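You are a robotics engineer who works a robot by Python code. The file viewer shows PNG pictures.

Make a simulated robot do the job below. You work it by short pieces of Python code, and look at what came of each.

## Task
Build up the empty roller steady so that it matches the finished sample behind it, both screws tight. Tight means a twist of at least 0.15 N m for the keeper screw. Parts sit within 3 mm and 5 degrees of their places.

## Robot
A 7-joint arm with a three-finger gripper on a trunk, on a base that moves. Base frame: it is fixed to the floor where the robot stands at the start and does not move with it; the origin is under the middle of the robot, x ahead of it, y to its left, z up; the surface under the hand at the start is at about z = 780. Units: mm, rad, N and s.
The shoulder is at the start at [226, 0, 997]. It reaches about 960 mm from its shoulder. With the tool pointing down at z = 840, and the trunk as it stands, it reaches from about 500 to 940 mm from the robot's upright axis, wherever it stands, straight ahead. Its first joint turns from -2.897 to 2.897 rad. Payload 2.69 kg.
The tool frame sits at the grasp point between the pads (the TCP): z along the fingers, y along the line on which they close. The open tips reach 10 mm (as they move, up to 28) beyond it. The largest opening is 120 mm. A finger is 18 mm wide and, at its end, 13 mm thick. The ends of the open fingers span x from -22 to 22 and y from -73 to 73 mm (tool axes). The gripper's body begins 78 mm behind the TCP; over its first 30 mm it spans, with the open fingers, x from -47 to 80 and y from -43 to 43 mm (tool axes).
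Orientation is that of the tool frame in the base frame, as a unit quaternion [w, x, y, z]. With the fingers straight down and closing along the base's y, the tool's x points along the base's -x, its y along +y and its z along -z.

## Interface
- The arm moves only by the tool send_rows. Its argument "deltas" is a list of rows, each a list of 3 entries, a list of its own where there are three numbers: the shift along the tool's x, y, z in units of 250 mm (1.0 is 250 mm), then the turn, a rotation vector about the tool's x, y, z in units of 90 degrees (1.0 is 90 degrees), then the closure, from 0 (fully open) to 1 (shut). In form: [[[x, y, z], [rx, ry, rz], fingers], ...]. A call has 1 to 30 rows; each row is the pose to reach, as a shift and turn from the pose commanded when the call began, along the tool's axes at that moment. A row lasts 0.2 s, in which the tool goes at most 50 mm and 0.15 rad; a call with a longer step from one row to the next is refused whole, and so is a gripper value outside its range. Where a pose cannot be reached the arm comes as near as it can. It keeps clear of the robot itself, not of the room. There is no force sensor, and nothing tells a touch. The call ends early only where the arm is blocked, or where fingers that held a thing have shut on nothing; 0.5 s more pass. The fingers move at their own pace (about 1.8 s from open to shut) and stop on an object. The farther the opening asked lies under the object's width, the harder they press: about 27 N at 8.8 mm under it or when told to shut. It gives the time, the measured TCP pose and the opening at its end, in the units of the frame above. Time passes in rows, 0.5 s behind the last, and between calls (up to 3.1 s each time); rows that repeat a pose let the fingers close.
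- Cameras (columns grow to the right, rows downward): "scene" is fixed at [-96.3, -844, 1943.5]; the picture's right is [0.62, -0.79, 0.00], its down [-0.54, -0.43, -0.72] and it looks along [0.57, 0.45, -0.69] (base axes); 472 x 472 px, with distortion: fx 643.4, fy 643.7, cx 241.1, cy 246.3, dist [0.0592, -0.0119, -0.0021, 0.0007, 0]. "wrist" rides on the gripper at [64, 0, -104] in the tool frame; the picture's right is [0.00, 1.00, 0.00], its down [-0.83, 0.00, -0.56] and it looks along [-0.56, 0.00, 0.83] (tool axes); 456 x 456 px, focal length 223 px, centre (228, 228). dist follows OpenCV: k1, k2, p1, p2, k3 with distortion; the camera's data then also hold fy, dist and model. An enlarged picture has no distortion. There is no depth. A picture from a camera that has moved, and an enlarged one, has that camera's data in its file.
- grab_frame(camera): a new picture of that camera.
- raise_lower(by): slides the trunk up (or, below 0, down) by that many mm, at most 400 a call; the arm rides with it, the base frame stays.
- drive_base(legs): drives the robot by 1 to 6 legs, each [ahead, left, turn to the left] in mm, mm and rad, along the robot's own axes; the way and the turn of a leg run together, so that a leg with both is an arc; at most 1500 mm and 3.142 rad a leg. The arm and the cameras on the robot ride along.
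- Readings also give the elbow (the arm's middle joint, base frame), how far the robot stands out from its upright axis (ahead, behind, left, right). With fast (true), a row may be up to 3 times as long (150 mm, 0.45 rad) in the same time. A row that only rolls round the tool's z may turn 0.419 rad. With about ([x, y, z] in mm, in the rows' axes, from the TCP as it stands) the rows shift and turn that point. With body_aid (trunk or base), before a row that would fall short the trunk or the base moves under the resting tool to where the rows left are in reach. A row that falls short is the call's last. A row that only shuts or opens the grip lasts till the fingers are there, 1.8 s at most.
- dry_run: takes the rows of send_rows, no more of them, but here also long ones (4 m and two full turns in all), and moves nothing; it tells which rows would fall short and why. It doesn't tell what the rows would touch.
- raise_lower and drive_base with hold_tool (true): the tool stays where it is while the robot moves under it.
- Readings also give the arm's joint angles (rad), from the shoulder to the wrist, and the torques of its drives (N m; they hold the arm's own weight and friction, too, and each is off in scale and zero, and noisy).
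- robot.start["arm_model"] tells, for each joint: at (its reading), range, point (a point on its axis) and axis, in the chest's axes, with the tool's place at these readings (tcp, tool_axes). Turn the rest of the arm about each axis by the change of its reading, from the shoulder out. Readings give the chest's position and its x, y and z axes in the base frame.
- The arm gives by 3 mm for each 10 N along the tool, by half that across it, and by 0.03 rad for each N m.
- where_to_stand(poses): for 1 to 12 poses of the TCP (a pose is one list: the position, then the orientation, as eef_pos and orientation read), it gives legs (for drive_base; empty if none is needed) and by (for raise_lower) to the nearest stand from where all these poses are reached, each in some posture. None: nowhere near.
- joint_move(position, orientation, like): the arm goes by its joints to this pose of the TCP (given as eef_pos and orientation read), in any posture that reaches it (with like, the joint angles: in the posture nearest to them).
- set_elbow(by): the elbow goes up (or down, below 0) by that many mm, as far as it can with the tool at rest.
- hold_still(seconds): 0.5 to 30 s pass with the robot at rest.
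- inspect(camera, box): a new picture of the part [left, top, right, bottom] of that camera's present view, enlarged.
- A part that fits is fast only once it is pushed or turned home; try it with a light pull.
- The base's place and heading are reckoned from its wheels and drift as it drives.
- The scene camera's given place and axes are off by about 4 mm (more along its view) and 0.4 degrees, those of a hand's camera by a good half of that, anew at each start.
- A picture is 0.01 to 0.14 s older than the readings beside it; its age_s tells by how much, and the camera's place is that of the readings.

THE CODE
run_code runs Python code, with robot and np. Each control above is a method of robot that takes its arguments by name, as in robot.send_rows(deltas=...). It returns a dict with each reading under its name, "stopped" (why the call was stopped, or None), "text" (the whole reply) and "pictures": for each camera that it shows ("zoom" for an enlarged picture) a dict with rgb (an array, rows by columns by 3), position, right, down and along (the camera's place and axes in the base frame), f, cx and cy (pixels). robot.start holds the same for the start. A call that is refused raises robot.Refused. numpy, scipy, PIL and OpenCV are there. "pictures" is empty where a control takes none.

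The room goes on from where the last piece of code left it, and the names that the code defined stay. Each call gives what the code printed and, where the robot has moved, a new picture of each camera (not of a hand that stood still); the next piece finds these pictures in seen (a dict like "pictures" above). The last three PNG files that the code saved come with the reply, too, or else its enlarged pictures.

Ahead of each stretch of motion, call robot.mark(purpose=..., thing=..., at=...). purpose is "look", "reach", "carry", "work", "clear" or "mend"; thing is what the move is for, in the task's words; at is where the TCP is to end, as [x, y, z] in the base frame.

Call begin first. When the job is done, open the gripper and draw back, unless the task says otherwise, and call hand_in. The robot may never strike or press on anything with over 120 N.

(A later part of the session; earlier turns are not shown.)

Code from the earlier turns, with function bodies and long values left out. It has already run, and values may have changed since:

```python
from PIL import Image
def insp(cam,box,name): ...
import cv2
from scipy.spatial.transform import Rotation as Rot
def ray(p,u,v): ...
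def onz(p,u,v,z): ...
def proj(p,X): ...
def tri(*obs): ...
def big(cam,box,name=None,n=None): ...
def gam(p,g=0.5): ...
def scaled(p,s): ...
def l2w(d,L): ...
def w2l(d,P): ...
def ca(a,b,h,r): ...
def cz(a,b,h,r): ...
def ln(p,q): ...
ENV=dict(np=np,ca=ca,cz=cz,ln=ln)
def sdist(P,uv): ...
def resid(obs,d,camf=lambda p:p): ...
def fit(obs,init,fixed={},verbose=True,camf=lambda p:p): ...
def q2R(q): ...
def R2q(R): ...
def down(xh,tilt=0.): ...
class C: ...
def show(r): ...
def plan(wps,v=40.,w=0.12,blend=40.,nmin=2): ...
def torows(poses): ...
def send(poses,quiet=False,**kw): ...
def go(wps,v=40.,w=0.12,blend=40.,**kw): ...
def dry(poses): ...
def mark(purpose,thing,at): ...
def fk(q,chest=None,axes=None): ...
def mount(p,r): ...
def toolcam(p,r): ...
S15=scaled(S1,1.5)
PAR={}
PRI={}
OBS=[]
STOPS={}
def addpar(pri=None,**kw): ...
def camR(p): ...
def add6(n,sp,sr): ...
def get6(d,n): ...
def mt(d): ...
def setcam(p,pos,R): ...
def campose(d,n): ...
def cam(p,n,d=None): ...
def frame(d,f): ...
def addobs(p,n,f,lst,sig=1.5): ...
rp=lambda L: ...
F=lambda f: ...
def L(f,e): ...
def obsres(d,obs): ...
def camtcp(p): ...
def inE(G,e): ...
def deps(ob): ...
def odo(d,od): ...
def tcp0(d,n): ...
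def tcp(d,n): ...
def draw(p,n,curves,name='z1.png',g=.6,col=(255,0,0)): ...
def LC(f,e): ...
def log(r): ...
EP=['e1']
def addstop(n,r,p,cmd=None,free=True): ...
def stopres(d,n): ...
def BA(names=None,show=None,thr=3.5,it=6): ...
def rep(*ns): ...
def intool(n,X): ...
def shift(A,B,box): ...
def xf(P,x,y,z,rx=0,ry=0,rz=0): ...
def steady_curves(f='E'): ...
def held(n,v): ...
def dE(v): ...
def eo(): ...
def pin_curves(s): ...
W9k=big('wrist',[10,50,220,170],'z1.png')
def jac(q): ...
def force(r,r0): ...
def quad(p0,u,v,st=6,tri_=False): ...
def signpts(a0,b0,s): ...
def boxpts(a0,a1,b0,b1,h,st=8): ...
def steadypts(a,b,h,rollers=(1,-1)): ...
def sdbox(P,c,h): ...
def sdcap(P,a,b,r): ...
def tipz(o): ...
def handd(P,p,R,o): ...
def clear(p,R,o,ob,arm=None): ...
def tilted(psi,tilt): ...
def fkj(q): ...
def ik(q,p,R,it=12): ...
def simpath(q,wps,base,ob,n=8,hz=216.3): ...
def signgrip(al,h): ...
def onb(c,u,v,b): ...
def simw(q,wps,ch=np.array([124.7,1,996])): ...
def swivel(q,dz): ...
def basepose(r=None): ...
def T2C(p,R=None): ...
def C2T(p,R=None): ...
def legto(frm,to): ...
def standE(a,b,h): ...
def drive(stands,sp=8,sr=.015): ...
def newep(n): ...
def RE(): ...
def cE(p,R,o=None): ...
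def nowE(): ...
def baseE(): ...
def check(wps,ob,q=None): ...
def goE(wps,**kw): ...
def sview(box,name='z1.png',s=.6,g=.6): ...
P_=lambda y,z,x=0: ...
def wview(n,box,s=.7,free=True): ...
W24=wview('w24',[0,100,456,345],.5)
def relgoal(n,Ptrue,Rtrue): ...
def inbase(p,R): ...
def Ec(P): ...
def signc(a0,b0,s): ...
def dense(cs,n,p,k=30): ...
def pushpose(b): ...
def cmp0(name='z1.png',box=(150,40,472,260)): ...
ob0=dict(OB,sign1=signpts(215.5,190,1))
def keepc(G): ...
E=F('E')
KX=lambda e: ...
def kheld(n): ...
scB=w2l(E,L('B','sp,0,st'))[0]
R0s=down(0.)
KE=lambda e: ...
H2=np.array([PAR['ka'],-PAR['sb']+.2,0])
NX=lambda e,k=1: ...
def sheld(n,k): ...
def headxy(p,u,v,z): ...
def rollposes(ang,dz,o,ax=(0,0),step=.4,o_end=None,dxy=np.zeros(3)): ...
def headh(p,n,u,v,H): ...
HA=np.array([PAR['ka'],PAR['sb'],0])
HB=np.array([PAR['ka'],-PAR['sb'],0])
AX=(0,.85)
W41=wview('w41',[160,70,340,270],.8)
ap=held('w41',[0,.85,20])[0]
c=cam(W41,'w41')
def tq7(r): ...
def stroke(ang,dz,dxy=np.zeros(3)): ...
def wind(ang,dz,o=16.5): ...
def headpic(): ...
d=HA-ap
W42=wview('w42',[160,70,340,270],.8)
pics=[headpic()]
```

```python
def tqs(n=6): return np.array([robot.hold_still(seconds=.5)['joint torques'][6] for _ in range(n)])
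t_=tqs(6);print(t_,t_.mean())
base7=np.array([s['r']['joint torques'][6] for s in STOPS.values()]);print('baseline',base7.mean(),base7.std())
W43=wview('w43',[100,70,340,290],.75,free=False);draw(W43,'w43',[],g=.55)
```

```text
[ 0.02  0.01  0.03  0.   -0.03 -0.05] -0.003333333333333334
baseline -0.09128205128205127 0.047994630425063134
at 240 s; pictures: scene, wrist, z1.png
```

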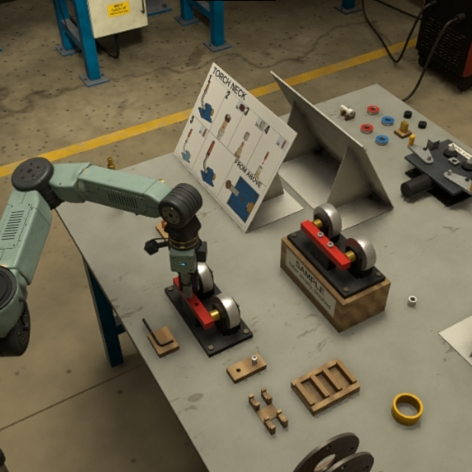

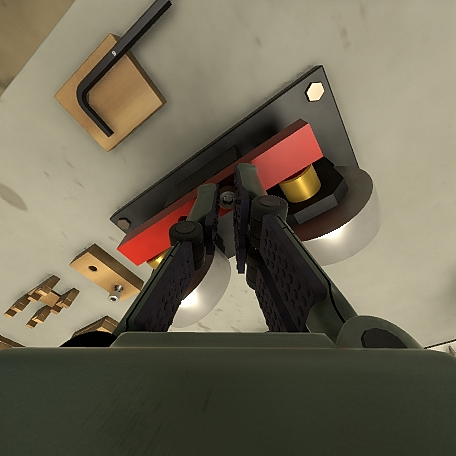

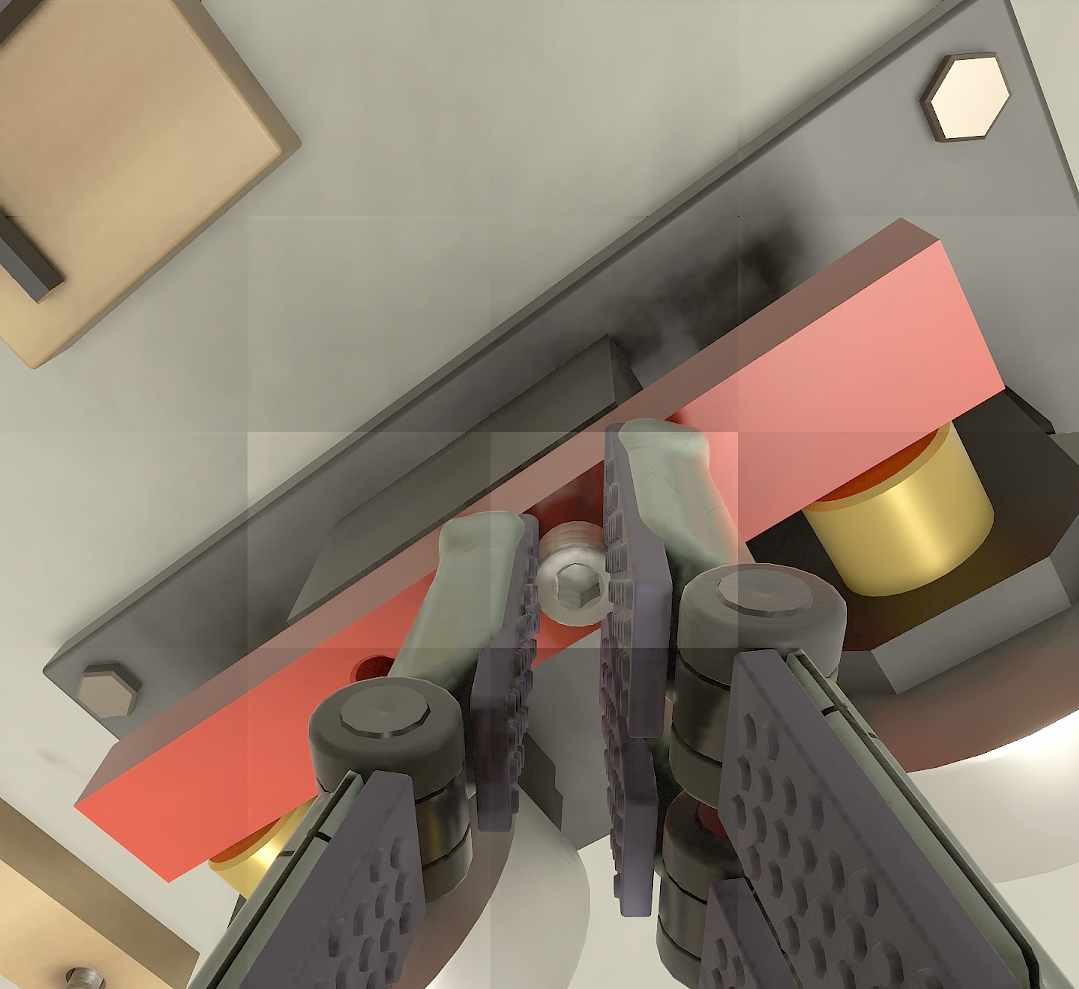

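```python
addobs(W43,'w43','E',[('ka-qw,qb,ph',(608,334)),('ka-qw,-qb,ph',(335,521)),('ka-qw,-qb,k1',(286,622)),('ka-qw,qb,k1',(616,403)),('c1,rb-ct,ch',(871,649)),('c2,rb-ct,ch',(899,694)),('c1,rb+ct,ch',(1049,556)),('c2,rb+ct,ch',(1071,607)),('-ba,bb,bh',(969,98)),('-ba,-bb,bh',(103,693))],1.3)
addpar(2,K2a=-34.6,K2b=0);addpar(.03,K2th=0)
KE2=lambda e:f'xf(({e}),K2a,K2b,0,0,0,K2th)'
addobs(W43,'w43','E',[(KE2('-kw,kb,k2'),(941,240)),(KE2('kw,kb,k2'),(1005,387)),(KE2('-kw,kb,k1'),(901,218)),(KE2('-kw,-kb,k2'),(74,805)),(KE2('kw,-kb,k2'),(168,883)),(KE2('-kw,-kb,k1'),(112,745))],1.3)
BA(show='K2a K2b K2th k2');print(eval(KE2('0,-sb,k2'),ENV,PAR),HB,eval(KE2('0,sb,k2'),ENV,PAR))
print('head top',headh(W43,'w43',577,588,HA),'tcp',held('w43',[0,0,0]),PAR['sh'])
```

```text
k2=73.36(0.21), K2a=-34.47(0.15), K2b=0.51(0.12), K2th=0.0032(0.0015) rms 0.72
[-34.406 -18.471  73.356] [-34.627 -18.978   0.   ] [-34.528  19.486  73.356]
head top [-34.707  18.858  81.934] tcp [[-35.631  18.294 104.512]] 81.75946565844845
at 240 s; pictures: none, as the robot has not moved
```

```python
mark('reach','second keeper screw',cE(scB+[0,0,17],R0s)[0])
r=send([(C.p,C.R,18)],quiet=True);assert r['opening']>15
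p0,R0=nowE();hd=lambda R:np.degrees(np.arctan2(*R.apply([1,0,0])[1::-1]));print(hd(R0))
def cZ(p,turn,o): return (cE(p,R0)[0],C.R*Rot.from_rotvec([0,0,turn]),o)
tot=-np.radians(360-hd(R0))
wps=[cZ(p0+[0,0,38],tot*.12,22),cZ([-25,-100,150],tot*.55,25),cZ(scB+[0,-3,85],tot*.95,25),cZ(scB+[0,0,40],tot,25)]
check([(p0+[0,0,38],R0*Rot.from_rotvec([0,0,tot*.12]),22),([-25,-100,150],R0*Rot.from_rotvec([0,0,tot*.55]),25),(scB+[0,-3,85],R0*Rot.from_rotvec([0,0,tot*.95]),25),(scB+[0,0,40],R0s,25)],ob0)
```

```text
146.02743313989663
[-36.  17. 140.] q [-1.07  1.81  1.27  2.04  1.22  1.72  2.26] err 0.0 elb [-247.  304.  311.] [(6, 'pair/keeper'), (6, 'single/keeper'), (8, 'pair/steady'), (23, 'single/steady'), (79, 'pair/table')]
[ -25 -100  150] q [-0.81  2.12  1.47  1.94  1.02  1.46  0.55] err 0.0 elb [-206.  212.  407.] [(16, 'single/steady'), (27, 'pair/steady'), (40, 'pair/keeper'), (40, 'single/keeper'), (113, 'pair/table')]
[  17. -188.  118.] q [-0.48  2.16  1.72  1.73  0.99  1.35 -0.95] err 0.3 elb [-158.  123.  412.] [(25, 'single/steady'), (43, 'pair/steady'), (46, 'pair/keeper'), (52, 'single/keeper'), (90, 'pair/table')]
[  17. -185.   73.] q [-0.46  2.14  1.81  1.78  1.03  1.26 -1.16] err 0.0 elb [-151.  121.  403.] [(45, 'pair/table'), (45, 'single/table'), (50, 'single/steady'), (76, 'single/keeper'), (77, 'body/steady')]
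at 241 s; pictures: scene, wrist
```

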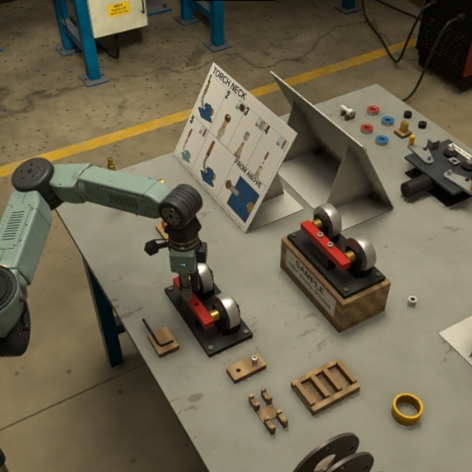

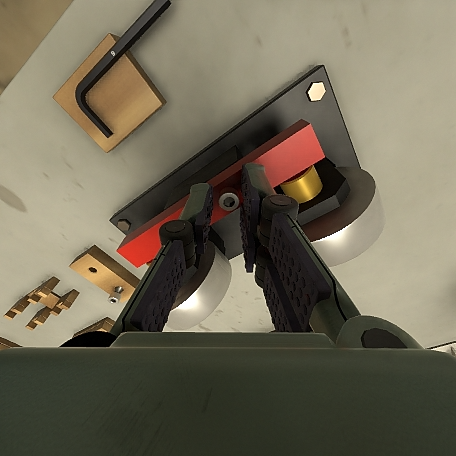

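```python
try: r=go(wps,v=28,w=.28,blend=25)
except robot.Refused as e: print('refused',e);r=go(wps,v=28,w=.145,blend=25)
log(r)
W44=wview('w44',[170,110,290,260],.9);draw(W44,'w44',[LC('B','cz(sp,0,st,6.5)')],g=.8)
```

```text
refused row 2 steps farther than a row can; nothing moved
t 246.9 stopped None pos [533.8, -347.4, 853.7] cmd [ 533.8 -347.9  850.5] rot err(tool) [ 0.004 -0.001  0.006] open 25.2
  q [-0.501, 1.887, 1.587, 1.782, 1.264, 1.496, -1.253] tq [0.49, 16.18, -7.75, -1.35, 0.0, -0.08, -0.14] elbow [531.8, 13.7, 1107.2] trunk [-572.0, 41.0] base [-14.0, 108.2, -0.405]
  eef-cmd [0.02 0.53 3.16] cam-cmd [-0.57  0.38  3.81] camrot mrad [ 4.1 -3.1  5.1]
at 247 s; pictures: scene, wrist, z1.png
```

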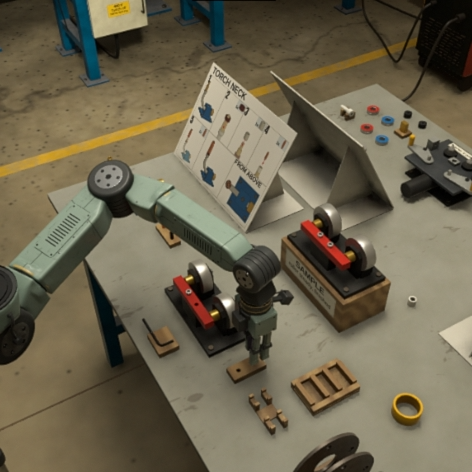

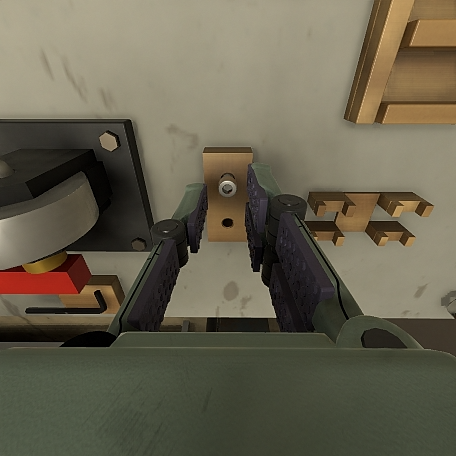

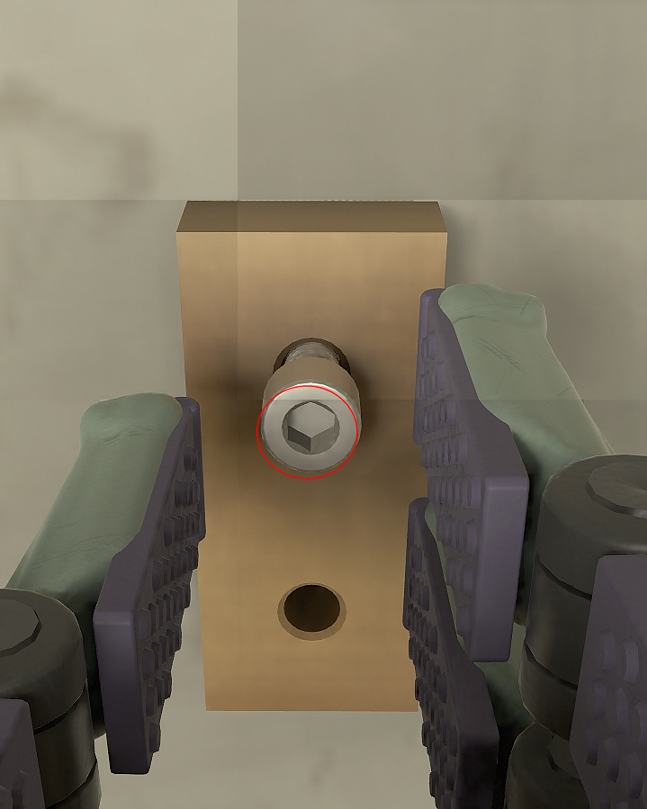

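```python
addobs(W44,'w44','B',[('sp,0,st',(311.5,429)),('sa,sw,sk',(176,232)),('sa,-sw,sk',(447,232)),('sa,sw,0',(187,201)),('sa,-sw,0',(438,201)),('-sa,sw,sk',(206,711)),('-sp,0,sk',(312,612))],1.3)
BA(show='st');print(intool('w44',L('B','sp,0,st')))
Rt=down(PAR['Eth']);gsc,Rsc=relgoal('w44',L('B','sp,0,st')-Rt.apply([-.3,.5,16.5]),Rt)
r=go([(gsc,Rsc,24)],v=10);r37=r
r=send([(gsc,Rsc,0)]);print(force(r,r37));assert 9<r['opening']<14
Rin=down(np.radians(98));p0,R0=nowE()
wps=[(p0+[-3,0,45],R0,0),([-35,-140,150],down(.6),0),(H2+[0,-4,146],Rin,0),(H2+[0,0,128],Rin,0)]
mark('carry','second keeper screw',cE(H2+[0,0,104],Rin)[0])
r=goE(wps,v=24,w=.14,blend=20);r45=r
W45=wview('w45',[160,50,330,270],.8);draw(W45,'w45',[LC('E',KE2('cz(0,-sb,k2,5.3)'))],g=.6,col=(0,255,255))
S45=sview([160,262,239,341],'z2.png',s=1.7,g=.55)
```

```text
st=33.38(0.21) rms 0.71
[-0.512  0.435 40.19 ]
t 248.2 stopped None pos [531.2, -346.1, 829.8] cmd [ 533.6 -347.6  826.8] rot err(tool) [0.005 0.002 0.015] open 25.2
  q [-0.504, 1.861, 1.621, 1.808, 1.304, 1.456, -1.269] tq [0.9, 16.07, -7.78, -0.96, 0.11, -0.2, -0.15] elbow [540.3, 14.0, 1099.3] trunk [-572.0, 41.0] base [-14.0, 108.2, -0.405]
t 249.2 stopped None pos [531.1, -346.1, 829.8] cmd [ 533.6 -347.6  826.8] rot err(tool) [0.003 0.002 0.005] open 11.5
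  q [-0.504, 1.861, 1.621, 1.808, 1.304, 1.454, -1.278] tq [0.44, 16.03, -7.67, -1.06, 0.01, -0.03, -0.12] elbow [538.4, 15.1, 1095.5] trunk [-572.0, 41.0] base [-14.0, 108.2, -0.405]
[-0.1 -0.9 -0.1]
t 253.0 stopped None pos [551.0, -174.2, 908.5] cmd [ 552.3 -175.1  905.2] rot err(tool) [-0.002  0.003  0.012] open 11.5
  q [-1.026, 1.957, 1.381, 2.053, 1.145, 1.552, -2.754] tq [0.13, 12.7, -6.86, -2.13, -0.03, -0.13, -0.12] elbow [480.2, 178.6, 1136.1] trunk [-572.0, 41.0] base [-14.0, 108.2, -0.405]
  eef-cmd [-1.32  0.85  3.3 ] cam-cmd [-0.64  1.91  2.43] camrot mrad [-2.   1.7  9.7]
at 253 s; pictures: scene, wrist, z1.png, z2.png
```

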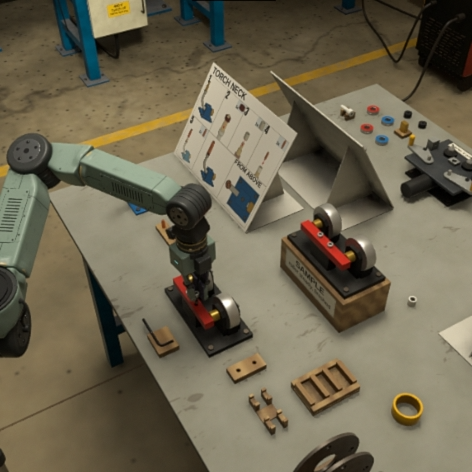

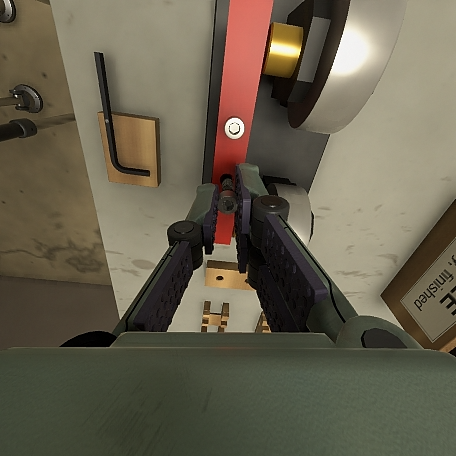

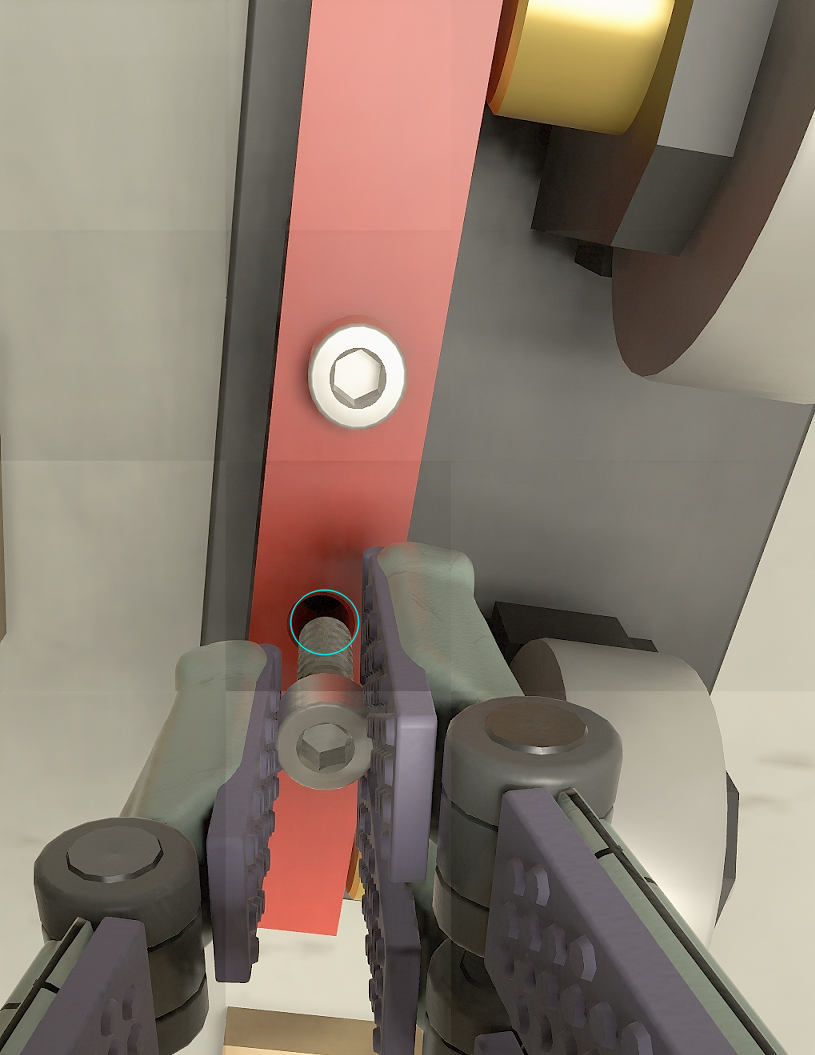

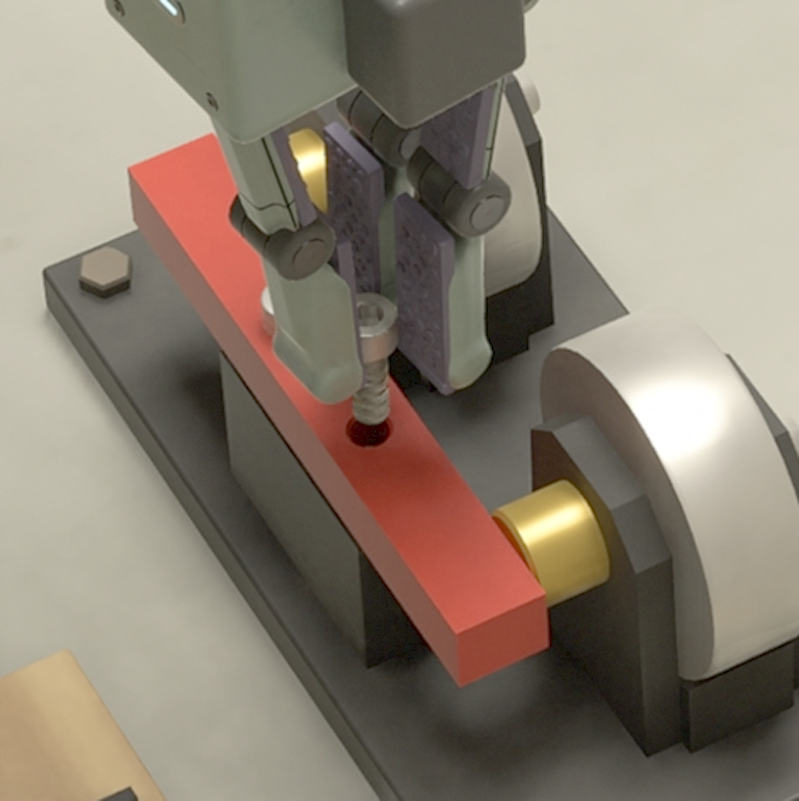

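```python
addobs(W45,'w45','E',[('c1,rb-ct,ch',(657,145)),('c2,rb-ct,ch',(732,157)),('c1,rb-cw,cs',(610,245)),('c2,rb-cw,cs',(679,255)),('c1,rb-cb,ph',(531,229)),('c1,-rb+cb,ph',(494,602)),('ka,sb,sh',(357.5,378)),
(KE2('kw,-kb,k2'),(336,935)),(KE2('cz(0,-sb,k2,5.3)'),[(289,622),(323,592)]),(KE2('ln((kw,-kb,k2),(kw,kb,k2))'),[(501,2),(407,540)])],1.3)
OBS[:]=[o for o in OBS if not(o[1]=='w45' and o[6]=='c1,-rb+cb,ph')]
addpar(3,n2x=0,n2y=0,n2z=16.3);addpar(.02,n2rx=0,n2ry=0)
addobs(W45,'tool',None,[(NX('(0,0,0)',2),(325,746)),(NX('cz(0,0,nL-.5,4)',2),[(326,616),(300,640),(352,641)]),(NX('cz(0,0,.5,6.5)',2),[(325,790),(277,742)])],1.3)
addobs(S45,'scene','@w45',[(NX('cz(0,0,nL-.5,4)',2),[(371,424),(353,411),(389,411)]),(NX('(0,0,0)',2),(370,313))],1.5)
BA(show='n2x n2y n2z nL n2rx n2ry K2a K2b K2th')
sp_=sheld('w45',2);print(sp_,held('w45',[0,0,0]))
tgt=HB*.7+.3*np.array(eval(KE2('0,-sb,0'),ENV,PAR));d=tgt-(sp_[1]*.7+sp_[0]*.3);d[2]=PAR['k1']-sp_[1,2];print(d)
assert np.abs(d[:2]).max()<2
p1=C.p+dE(d)
r=go([(p1+[0,0,19],None,0),(p1+[0,0,3],None,0)],v=5,blend=2);f=force(r,r45);print(f);r46=r
pics=[headpic()]
if f[2]<7:
    r=go([(p1+[0,0,-2],None,0)],v=3);f=force(r,r46);print(f);pics.append(headpic())
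    if f[2]<8:
        mark('work','second keeper screw',C.p+[0,0,-2])
        r=send(rollposes(5.6,1.1,0,(.1,.7),step=.33));log(r);print(force(r,r46));pics.append(headpic())
Image.fromarray(np.hstack(pics)).save('z1.png')
W47=wview('w47',[140,100,320,270],.8,free=False);Image.fromarray(gam(W47,.6)).save('z2.png')
```

```text
nL=33.07(0.35), K2a=-34.50(0.11), K2b=0.52(0.11), K2th=0.0031(0.0013), n2x=-0.62(0.26), n2y=0.89(0.16), n2z=16.30(1.16), n2rx=0.0074(0.0053), n2ry=0.0229(0.0079) rms 0.71
[[-33.461 -19.321 112.174]
 [-33.75  -18.533  79.11 ]] [[-34.447 -18.856 128.475]]
[ -0.907  -0.055 -23.498]
t 254.5 stopped None pos [551.1, -173.6, 888.2] cmd [ 551.5 -174.8  884.7] rot err(tool) [-0.001  0.002  0.012] open 11.5
  q [-1.026, 1.937, 1.421, 2.077, 1.18, 1.518, -2.763] tq [0.39, 12.66, -6.66, -1.69, 0.09, -0.11, -0.14] elbow [484.8, 183.2, 1130.0] trunk [-572.0, 41.0] base [-14.0, 108.2, -0.405]
[-0.3 -0.5  0.7]
t 255.4 stopped None pos [550.6, -172.9, 883.7] cmd [ 551.5 -174.8  879.7] rot err(tool) [-0.001  0.002  0.012] open 11.5
  q [-1.026, 1.934, 1.429, 2.082, 1.187, 1.511, -2.765] tq [0.97, 11.76, -5.18, -1.94, 0.33, -0.16, -0.09] elbow [485.1, 182.8, 1126.4] trunk [-572.0, 41.0] base [-14.0, 108.2, -0.405]
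[-1.2  2.2  5.1]
t 259.6 stopped None pos [550.7, -174.0, 882.1] cmd [ 551.6 -175.2  878.6] rot err(tool) [-0.004  0.001  0.01 ] open 11.0
  q [-0.977, 1.71, 1.312, 2.084, 1.323, 1.724, 2.761] tq [0.36, 12.32, -5.92, -0.47, -0.31, -0.1, -0.03] elbow [507.4, 178.7, 1054.5] trunk [-572.0, 41.0] base [-14.0, 108.2, -0.405]
  eef-cmd [-0.86  1.24  3.5 ] cam-cmd [-1.14  0.73  3.83] camrot mrad [-2.3 -1.2  8.7]
[ 2.  -2.   1.4]
at 260 s; pictures: scene, wrist, z1.png, z2.png
```

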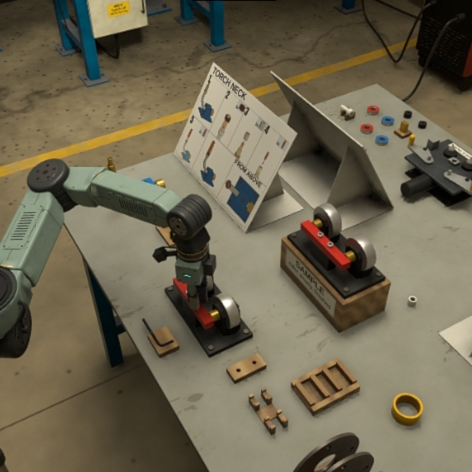

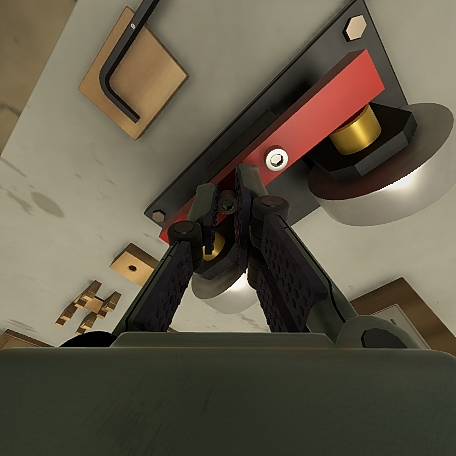

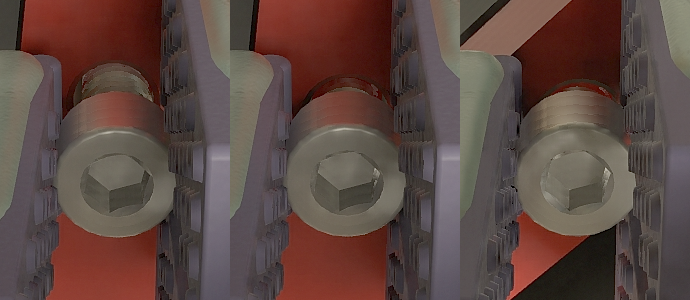

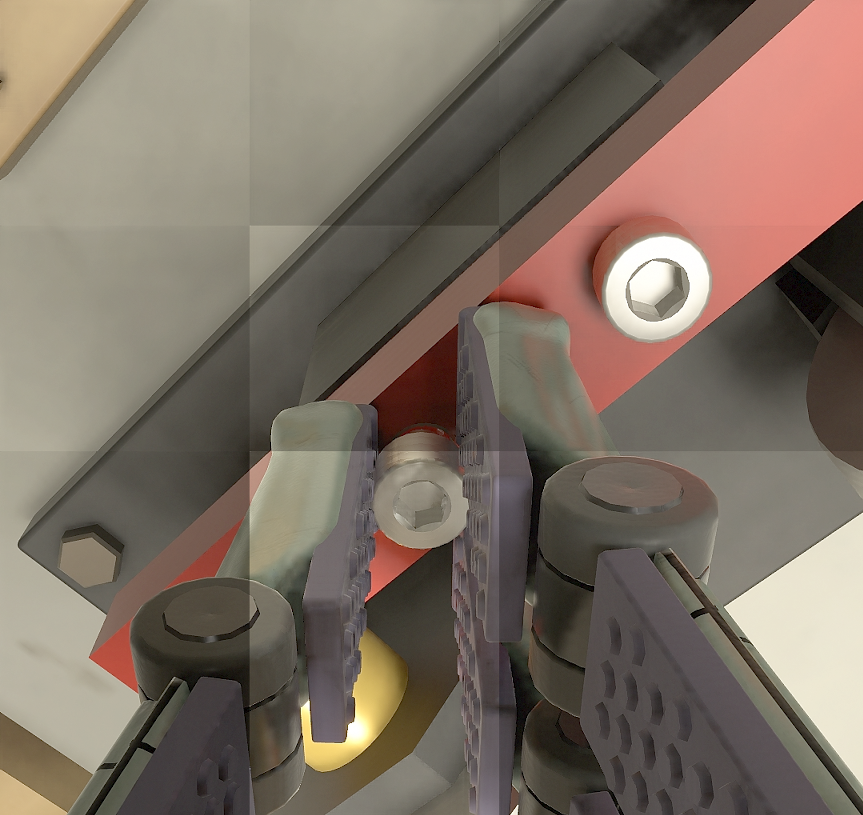

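```python
r=wind(5.6,.4,16);pics=[headpic()];print(r['opening'],tq7(r))
W48=wview('w48',[160,70,340,270],.8)
for i in range(4):
    r=stroke(5.6,1.1)
    if tq7(r)>0.04 or r['stopped']: pics.append(headpic());break
    wind(5.6,1.1,16);pics.append(headpic())
Image.fromarray(np.hstack(pics)).save('z1.png')
```

```text
16.5 -0.09
stroke: open 11.3 11.3 q7 2.758 tq7 -0.1 -> -0.01 force [ 0.7 -0.3 -2. ] lag 0.0127 None
stroke: open 11.2 11.2 q7 2.749 tq7 -0.09 -> 0.02 force [-0.1 -1.6 -3.3] lag 0.0027 None
stroke: open 11.7 11.7 q7 2.756 tq7 -0.09 -> -0.12 force [ 2.2 -0.6 -0.5] lag 0.0071 None
stroke: open 11.3 11.3 q7 2.766 tq7 -0.15 -> -0.1 force [ 1.6  1.5 -1.5] lag 0.0143 None
at 296 s; pictures: scene, wrist, z1.png
```

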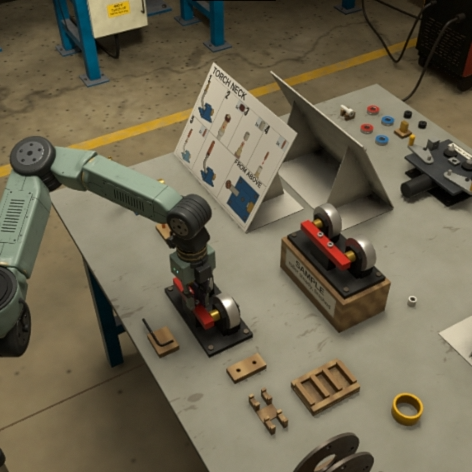

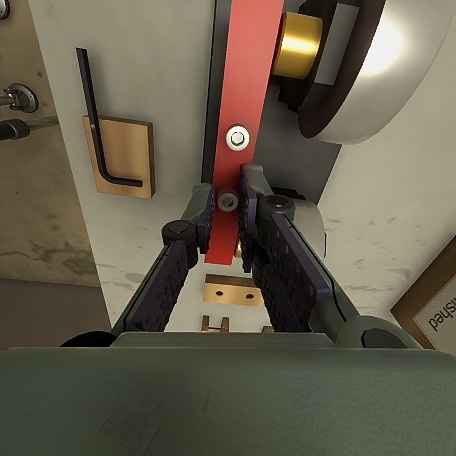

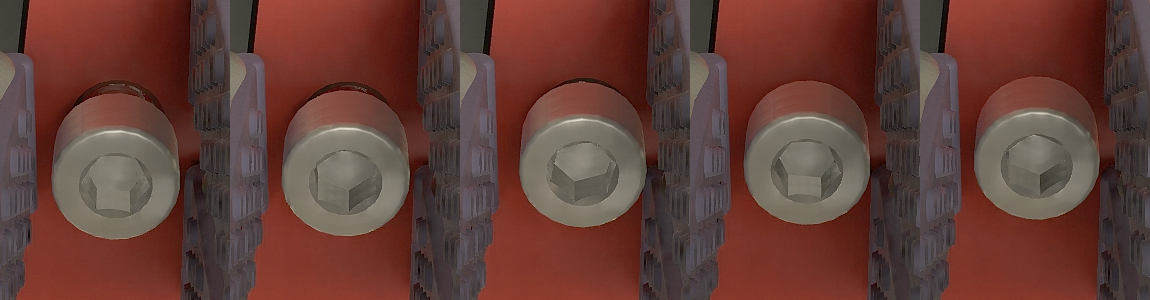

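```python
r=send([(C.p+[0,0,-.3],C.R,0)],quiet=True);pics=[headpic()]
for ang in(3.2,1.2,1.2):
    r=send(rollposes(ang,ang*.16,0,AX,step=.38),quiet=True);pics.append(headpic())
    print('open',r['opening'],'q7',r['joint angles'][6],'tq',r['joint torques'],'lag',(C.R.inv()*q2R(r['orientation'])).as_rotvec()[2].round(4),r['stopped'])
    if tq7(r)>0.06 or r['stopped']: break
Image.fromarray(np.hstack(pics)).save('z1.png')
```

```text
open 11.1 q7 0.37 tq [-1.38, 14.18, -6.89, -1.77, 0.78, 0.68, -0.1] lag 0.0079 None
open 11.7 q7 1.569 tq [0.39, 13.95, -7.27, -1.58, 0.46, 0.22, -0.04] lag 0.0085 None
open 11.7 q7 2.754 tq [-0.24, 13.72, -6.42, -1.12, 0.89, 0.35, -0.06] lag 0.0082 None
at 302 s; pictures: scene, wrist, z1.png
```

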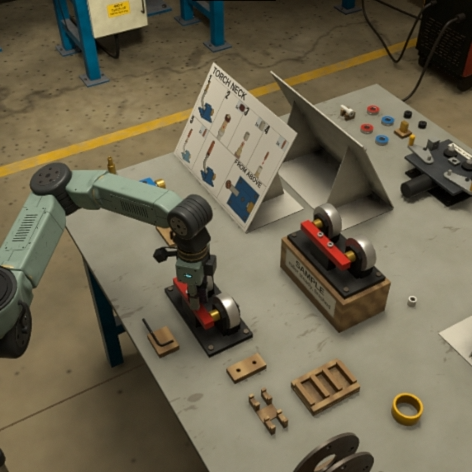

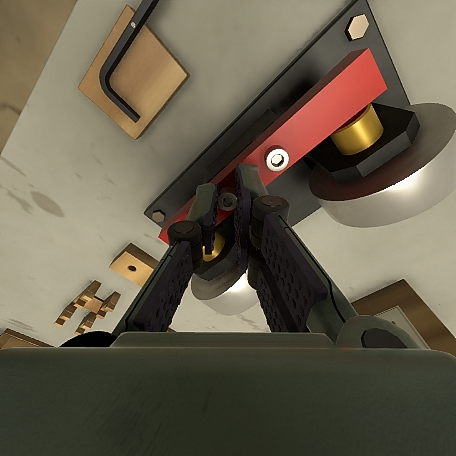

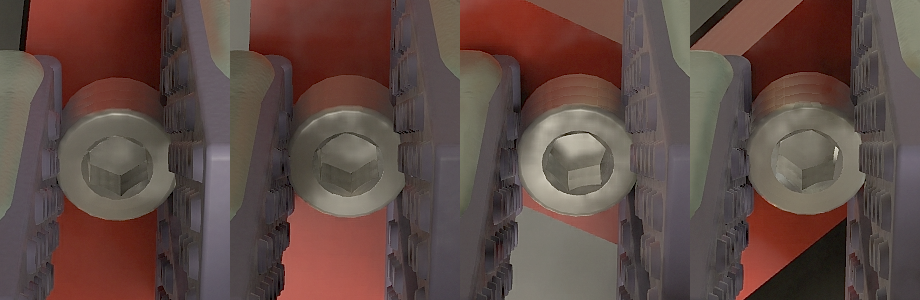

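```python
mark('clear','second keeper screw',C.p+[0,0,40])
r=send([(C.p,C.R,17)],quiet=True);assert r['opening']>15
W50=wview('w50',[140,100,320,270],.8)
W50k=big('wrist',[70,0,200,145])
Image.fromarray(gam(W50,.6)).save('z1.png')
addpar(ya=-141,ye=67,ys=-26,yt=-105,yh=15,y1=-152,y2=-98,y3=-38,y4=30)
addobs(W9k,'w9','E',[('y1,y3,yh',(80,111)),('y2,y3,yh',(287,622)),('y2,y4,yh',(825,628)),('y2,y4,0',(862,594)),('y1,y4,0',(782,123)),('y1,y4,yh',(733,119)),
('ya-1.73,ye,yh+6',(1161,229)),('ya+1.73,ye,yh+6',(1163,269)),('ya-3.46,ye,yh+3',(1163,207)),('ya+3.46,ye,yh+3',(1166,288)),('yt,ys-1.73,yh+6',(350,578)),('yt,ys+1.73,yh+6',(381,578)),('yt,ys+3.46,yh+3',(411,571))],1.5)
addobs(W24,'w24','E',[('y1,y3,yh',(724,38)),('y2,y3,yh',(720,188)),('y2,y4,yh',(895,191)),('y1,y4,yh',(922,41)),('ya,ye,yh+6',(1053,78)),('yt,ys,yh+6',(765,175.5))],1.3)
addobs(S15,'scene','E',[('y1,y3,0',(178,1195)),('y1,y3,yh',(173,1161)),('y2,y3,yh',(354,1079)),('y2,y3,0',(355,1114)),('y2,y4,yh',(240,905)),('y1,y4,yh',(64,984))],1.8)
BA(show='ya ye ys yt yh y1 y2 y3 y4')
def rect(p,n,cen,half=9,s=20,g=.7):
    k=int(2*half*s);A,B=np.meshgrid((np.arange(k)-k/2+.5)/s,(np.arange(k)-k/2+.5)/s)
    X=np.stack([cen[0]+A.ravel(),cen[1]-B.ravel(),np.full(k*k,cen[2])],1);P=proj(cam(p,n),l2w(F('E'),X)).astype(np.float32)
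    im=cv2.remap(gam(p,g),P[:,0].reshape(k,k),P[:,1].reshape(k,k),cv2.INTER_CUBIC);return im
Image.fromarray(np.hstack([rect(W45,'w45',[HA[0],HA[1],81.6]),rect(W50,'w50',[HA[0],HA[1],81.6]),rect(W50,'w50',[HB[0],HB[1],81.6])])).save('z2.png')
```

```text
ya=-141.79(0.17), ye=47.32(0.15), ys=-44.41(0.17), yt=-109.13(0.17), yh=15.04(0.25), y1=-152.11(0.17), y2=-102.46(0.15), y3=-59.81(0.17), y4=4.63(0.14) rms 0.71
at 303 s; pictures: scene, wrist, z1.png, z2.png
```

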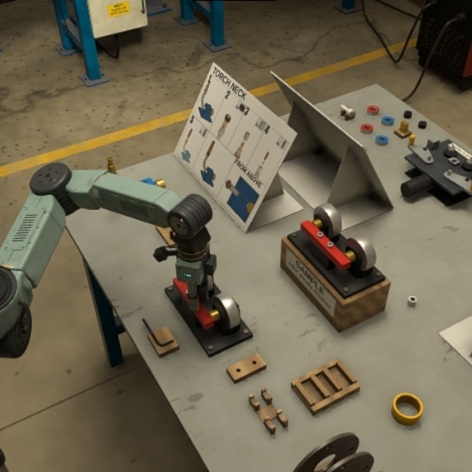

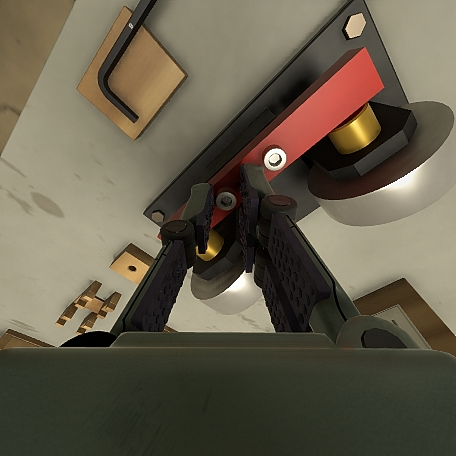

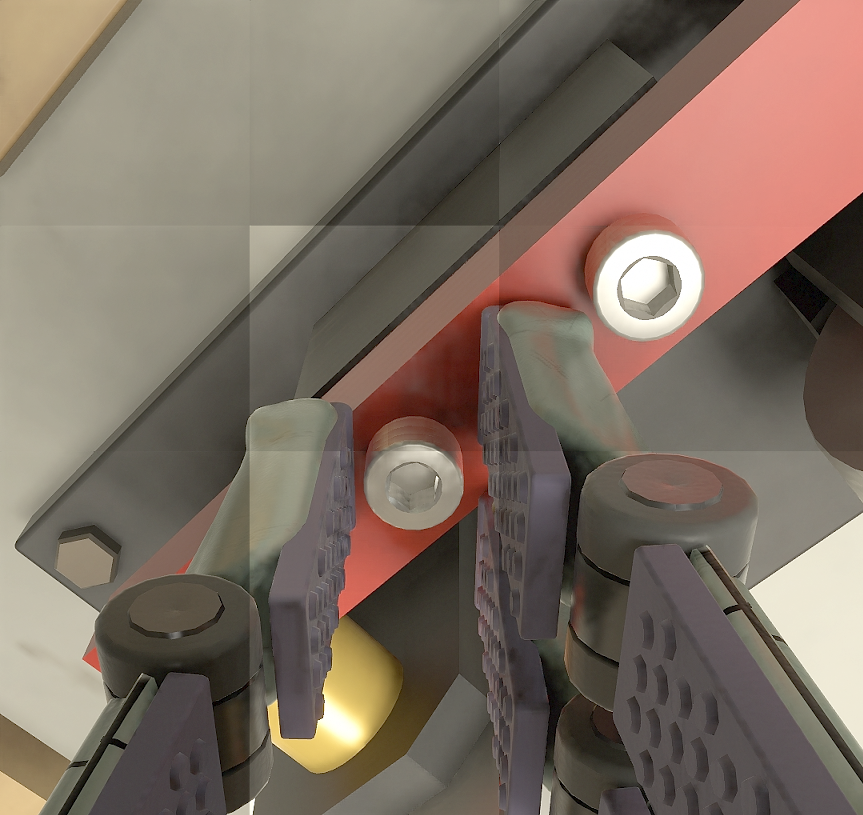

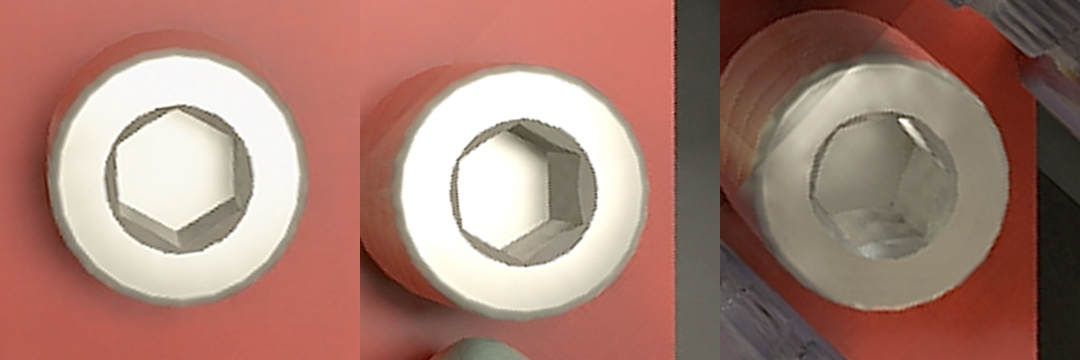

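```python
Rkey=Rot.from_euler('y',-np.radians(30))*down(-np.pi/2);print(Rkey.as_matrix())
KZ=18.6;gb=PAR['y4']+22+2.0;KLEN=gb-PAR['ys'];KS=PAR['yt']-PAR['ya'];print(gb,KLEN,KS)
keyp=np.array([PAR['ya'],gb,PAR['yh']+3])-Rkey.apply([0,0,KZ])
sdir=np.array([0,-.866,.5]);tipT=np.array([KLEN,0,KZ])+KS*sdir
def usepose(H,head,h,tip=None,sd=None,ld=np.array([-1.,0,0])):
    tip=tipT if tip is None else tip;sd=sdir if sd is None else sd
    a_=np.radians(head);R,_=Rot.align_vectors([[0,0,-1],[np.cos(a_),np.sin(a_),0]],[sd,ld],weights=[100,1])
    return np.array([H[0],H[1],h])-R.apply(tip),R
p0,R0=nowE()
lift=[(p0+[-1,2,32],R0*Rot.from_rotvec([0,0,-.35]),17),([-45,44,142],down(np.radians(277)),17)]
q0=check(lift,ob0)
for ba,bb in[(-865,10),(-865,-60)]:
    print('==',ba,bb);base=(ba,bb,0);st_=np.array([-45,44,142])+[ba+663.5,bb-17.3,0]
    U=lambda H,hd_,h:(*usepose(H,hd_,h),6)
    q=simpath(q0,[(st_,lift[1][1],17),(keyp-Rkey.apply([0,0,40]),Rkey,14),(keyp,Rkey,14),(keyp+[-10,0,100],Rkey,6),U(HA,-148.5,110),U(HA,-148.5,78),U(HA,-180,78),U(HA,-180,95),U(HB,-168,95),U(HB,-168,78),U(HB,-200,78)],base,ob0,n=12)
```

```text
[[ 0.    -0.866  0.5  ]
 [-1.    -0.     0.   ]
 [ 0.    -0.5   -0.866]]
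28.625120667528574 73.03611661460101 32.65962421357207
[-36. -17. 133.] q [-0.97  1.75  1.26  2.05  1.26  1.76  2.41] err 0.0 elb [-215.  287.  292.] [(4, 'pair/keeper'), (4, 'single/keeper'), (12, 'pair/steady'), (21, 'single/steady'), (77, 'pair/table')]
[-45  44 142] q [-1.21  2.01  1.37  2.07  1.09  1.53  0.56] err 0.0 elb [-296.  305.  377.] [(29, 'single/steady'), (30, 'pair/steady'), (33, 'pair/keeper'), (33, 'single/keeper'), (106, 'pair/table')]
== -865 10
[-171.   29.   69.] q [-1.23  1.93  1.55  2.31  1.79  1.12  0.36] err 0.0 elb [-496.  317.  342.] [(35, 'pair/table'), (49, 'single/table'), (91, 'single/steady'), (94, 'single/keeper'), (109, 'pair/steady')]
[-151.   29.   34.] q [-1.17  1.88  1.65  2.25  1.89  1.09  0.34] err 0.0 elb [-475.  314.  322.] [(2, 'pair/table'), (15, 'single/table'), (63, 'single/steady'), (74, 'single/keeper'), (86, 'pair/steady')]
[-161.   29.  134.] q [-1.25  1.99  1.4   2.22  1.6   1.18  0.47] err 0.0 elb [-505.  309.  368.] [(10, 'pair/table'), (22, 'single/table'), (65, 'single/steady'), (75, 'single/keeper'), (87, 'pair/steady')]
[-105.   -5.  152.] q [-1.34  1.65  1.48  1.96  0.92  0.69 -0.92] err 0.0 elb [-523.  351.  247.] [(68, 'single/keeper'), (73, 'pair/keeper'), (81, 'single/steady'), (90, 'pair/steady'), (102, 'pair/table')]
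[-105.   -5.  120.] q [-1.34  1.61  1.54  1.97  0.95  0.66 -0.9 ] err 0.0 elb [-523.  352.  230.] [(45, 'pair/keeper'), (48, 'single/keeper'), (57, 'single/steady'), (60, 'pair/steady'), (93, 'body/keeper')]
[-108.   35.  120.] q [-1.13  1.46  1.39  1.47  0.71  1.38 -0.31] err 0.0 elb [-456.  319.  183.] [(46, 'pair/keeper'), (48, 'single/keeper'), (58, 'single/steady'), (60, 'pair/steady'), (72, 'body/keeper')]
[-108.   35.  137.] q [-1.13  1.49  1.38  1.47  0.69  1.39 -0.33] err 0.0 elb [-455.  319.  192.] [(54, 'pair/keeper'), (57, 'single/keeper'), (65, 'single/steady'), (67, 'pair/steady'), (73, 'body/keeper')]
[-109.  -18.  137.] q [-1.19  1.51  1.42  1.74  0.78  1.05 -0.57] err 0.0 elb [-476.  332.  199.] [(63, 'single/keeper'), (65, 'pair/keeper'), (74, 'single/steady'), (79, 'pair/steady'), (80, 'body/keeper')]
[-109.  -18.  120.] q [-1.2   1.49  1.44  1.74  0.8   1.04 -0.56] err 0.0 elb [-477.  332.  190.] [(52, 'pair/keeper'), (55, 'single/keeper'), (63, 'single/steady'), (65, 'pair/steady'), (71, 'body/keeper')]
[-98.  21. 120.] q [-0.87  1.49  1.39  1.13  0.66  1.73 -0.06] err 0.0 elb [-384.  264.  195.] [(43, 'single/keeper'), (49, 'camera/steady'), (50, 'body/keeper'), (50, 'body/steady'), (51, 'pair/keeper')]
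== -865 -60
[-171.   29.   69.] q [-1.41  1.85  1.53  2.27  1.76  1.1   0.58] err 0.0 elb [-550.  275.  317.] [(35, 'pair/table'), (49, 'single/table'), (91, 'single/steady'), (94, 'single/keeper'), (109, 'pair/steady')]
[-151.   29.   34.] q [-1.34  1.8   1.62  2.22  1.86  1.07  0.56] err 0.0 elb [-528.  274.  297.] [(2, 'pair/table'), (15, 'single/table'), (63, 'single/steady'), (74, 'single/keeper'), (86, 'pair/steady')]
[-161.   29.  134.] q [-1.41  1.92  1.38  2.19  1.59  1.17  0.67] err 0.0 elb [-551.  266.  344.] [(10, 'pair/table'), (22, 'single/table'), (65, 'single/steady'), (75, 'single/keeper'), (87, 'pair/steady')]
[-105.   -5.  152.] q [-1.42  1.62  1.47  1.85  0.79  0.82 -0.73] err 0.0 elb [-551.  290.  238.] [(68, 'single/keeper'), (73, 'pair/keeper'), (81, 'single/steady'), (90, 'pair/steady'), (102, 'pair/table')]
[-105.   -5.  120.] q [-1.42  1.58  1.52  1.86  0.82  0.79 -0.7 ] err 0.0 elb [-552.  291.  221.] [(45, 'pair/keeper'), (48, 'single/keeper'), (57, 'single/steady'), (60, 'pair/steady'), (93, 'body/keeper')]
[-108.   35.  120.] q [-1.16  1.5   1.42  1.32  0.65  1.51 -0.18] err 0.0 elb [-467.  256.  196.] [(46, 'pair/keeper'), (48, 'single/keeper'), (58, 'single/steady'), (60, 'pair/steady'), (72, 'body/keeper')]
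[-108.   35.  137.] q [-1.16  1.52  1.4   1.32  0.63  1.52 -0.2 ] err 0.0 elb [-465.  256.  204.] [(54, 'pair/keeper'), (57, 'single/keeper'), (65, 'single/steady'), (67, 'pair/steady'), (73, 'body/keeper')]
[-109.  -18.  137.] q [-1.26  1.53  1.43  1.62  0.69  1.17 -0.43] err 0.0 elb [-498.  272.  206.] [(63, 'single/keeper'), (65, 'pair/keeper'), (74, 'single/steady'), (79, 'pair/steady'), (80, 'body/keeper')]
[-109.  -18.  120.] q [-1.27  1.5   1.45  1.63  0.71  1.16 -0.41] err 0.0 elb [-499.  272.  197.] [(52, 'pair/keeper'), (55, 'single/keeper'), (63, 'single/steady'), (65, 'pair/steady'), (71, 'body/keeper')]
[-98.  21. 120.] q [-0.89  1.53  1.43  0.96  0.63  1.87  0.06] err 0.0 elb [-388.  199.  207.] [(43, 'single/keeper'), (49, 'camera/steady'), (50, 'body/keeper'), (50, 'body/steady'), (51, 'pair/keeper')]
at 303 s; pictures: none, as the robot has not moved
```

```python
mark('reach','hex key',cE(keyp,Rkey)[0])
r=goE(lift,v=25,w=.145,blend=15)
W51=wview('w51',[150,30,306,200],1)
Image.fromarray(gam(scaled(W51,.8),.7)).save('z1.png');W51s=scaled(W51,.8)
Image.fromarray(np.hstack([rect(W51,'w51',[HA[0],HA[1],81.6],g=1.2),rect(W51,'w51',[HB[0],HB[1],81.6],g=1.2)])).save('z2.png')
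r=drive([(-865,12,0)]);log(r)
for c_ in 'xyz': PRI[EP[0]+'_'+c_]=(0,6)
W52=wview('w52',[0,100,200,250],.7);STOPS['w52']['cs']=3
def keyc(): return [LC('E','[(y1,y3,yh),(y2,y3,yh),(y2,y4,yh),(y1,y4,yh),(y1,y3,yh)]'),LC('E','[(ya,ye,yh+6),(ya,ys,yh+6),(yt,ys,yh+6)]')]
draw(W52,'w52',keyc(),'z3.png',g=.7)
```

```text
t 306.9 stopped None pos [568.5, -112.9, 922.5] cmd [ 567.9 -113.3  919. ] rot err(tool) [-0.001  0.002  0.006] open 17.3
  q [-1.19, 1.915, 1.314, 2.063, 1.148, 1.621, 0.532] tq [0.78, 13.0, -6.47, -2.19, -0.01, -0.08, -0.06] elbow [455.2, 229.6, 1128.5] trunk [-572.0, 41.0] base [-14.0, 108.2, -0.405]
  eef-cmd [0.65 0.45 3.48] cam-cmd [ 0.5 -0.1  4.3] camrot mrad [0.9 0.2 4.8]
[[-199.392   -0.788   -0.007]]
time: 308.7
eef_pos: [385.4, -40.9, 922.3]
orientation: [-0.001, -0.591, 0.807, 0.0]
opening: 17.3
joint angles: [-1.189, 1.915, 1.314, 2.063, 1.148, 1.621, 0.534]
joint torques: [0.58, 12.87, -6.46, -1.98, 0.06, -0.04, -0.11]
elbow: [272.9, 301.9, 1124.0]
trunk travel left (down, up): [-573.0, 40.0]
robot x, y, heading: [-199.8, 179.6, -0.411]
stands out: [674.0, 306.0, 372.0, 306.0]
chest position: [-81.8, 130.2, 996.4]
chest axes: [[0.915, -0.4034, 0.0003], [0.4034, 0.915, 0.0001], [-0.0003, 0.0, 1.0]]
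t 308.7 stopped None pos [385.4, -40.9, 922.3] cmd [380.7 -45.4 919. ] rot err(tool) [-0.001  0.002  0.011] open 17.3
  q [-1.189, 1.915, 1.314, 2.063, 1.148, 1.621, 0.534] tq [0.58, 12.87, -6.46, -1.98, 0.06, -0.04, -0.11] elbow [272.9, 301.9, 1124.0] trunk [-573.0, 40.0] base [-199.8, 179.6, -0.411]
aimed [-197.314  186.643   -0.412]
  eef-cmd [4.69 4.53 3.28] cam-cmd [4.9  2.66 4.65] camrot mrad [ 1.1  1.1 11.5]
at 309 s; pictures: scene, wrist, z1.png, z2.png, z3.png
```

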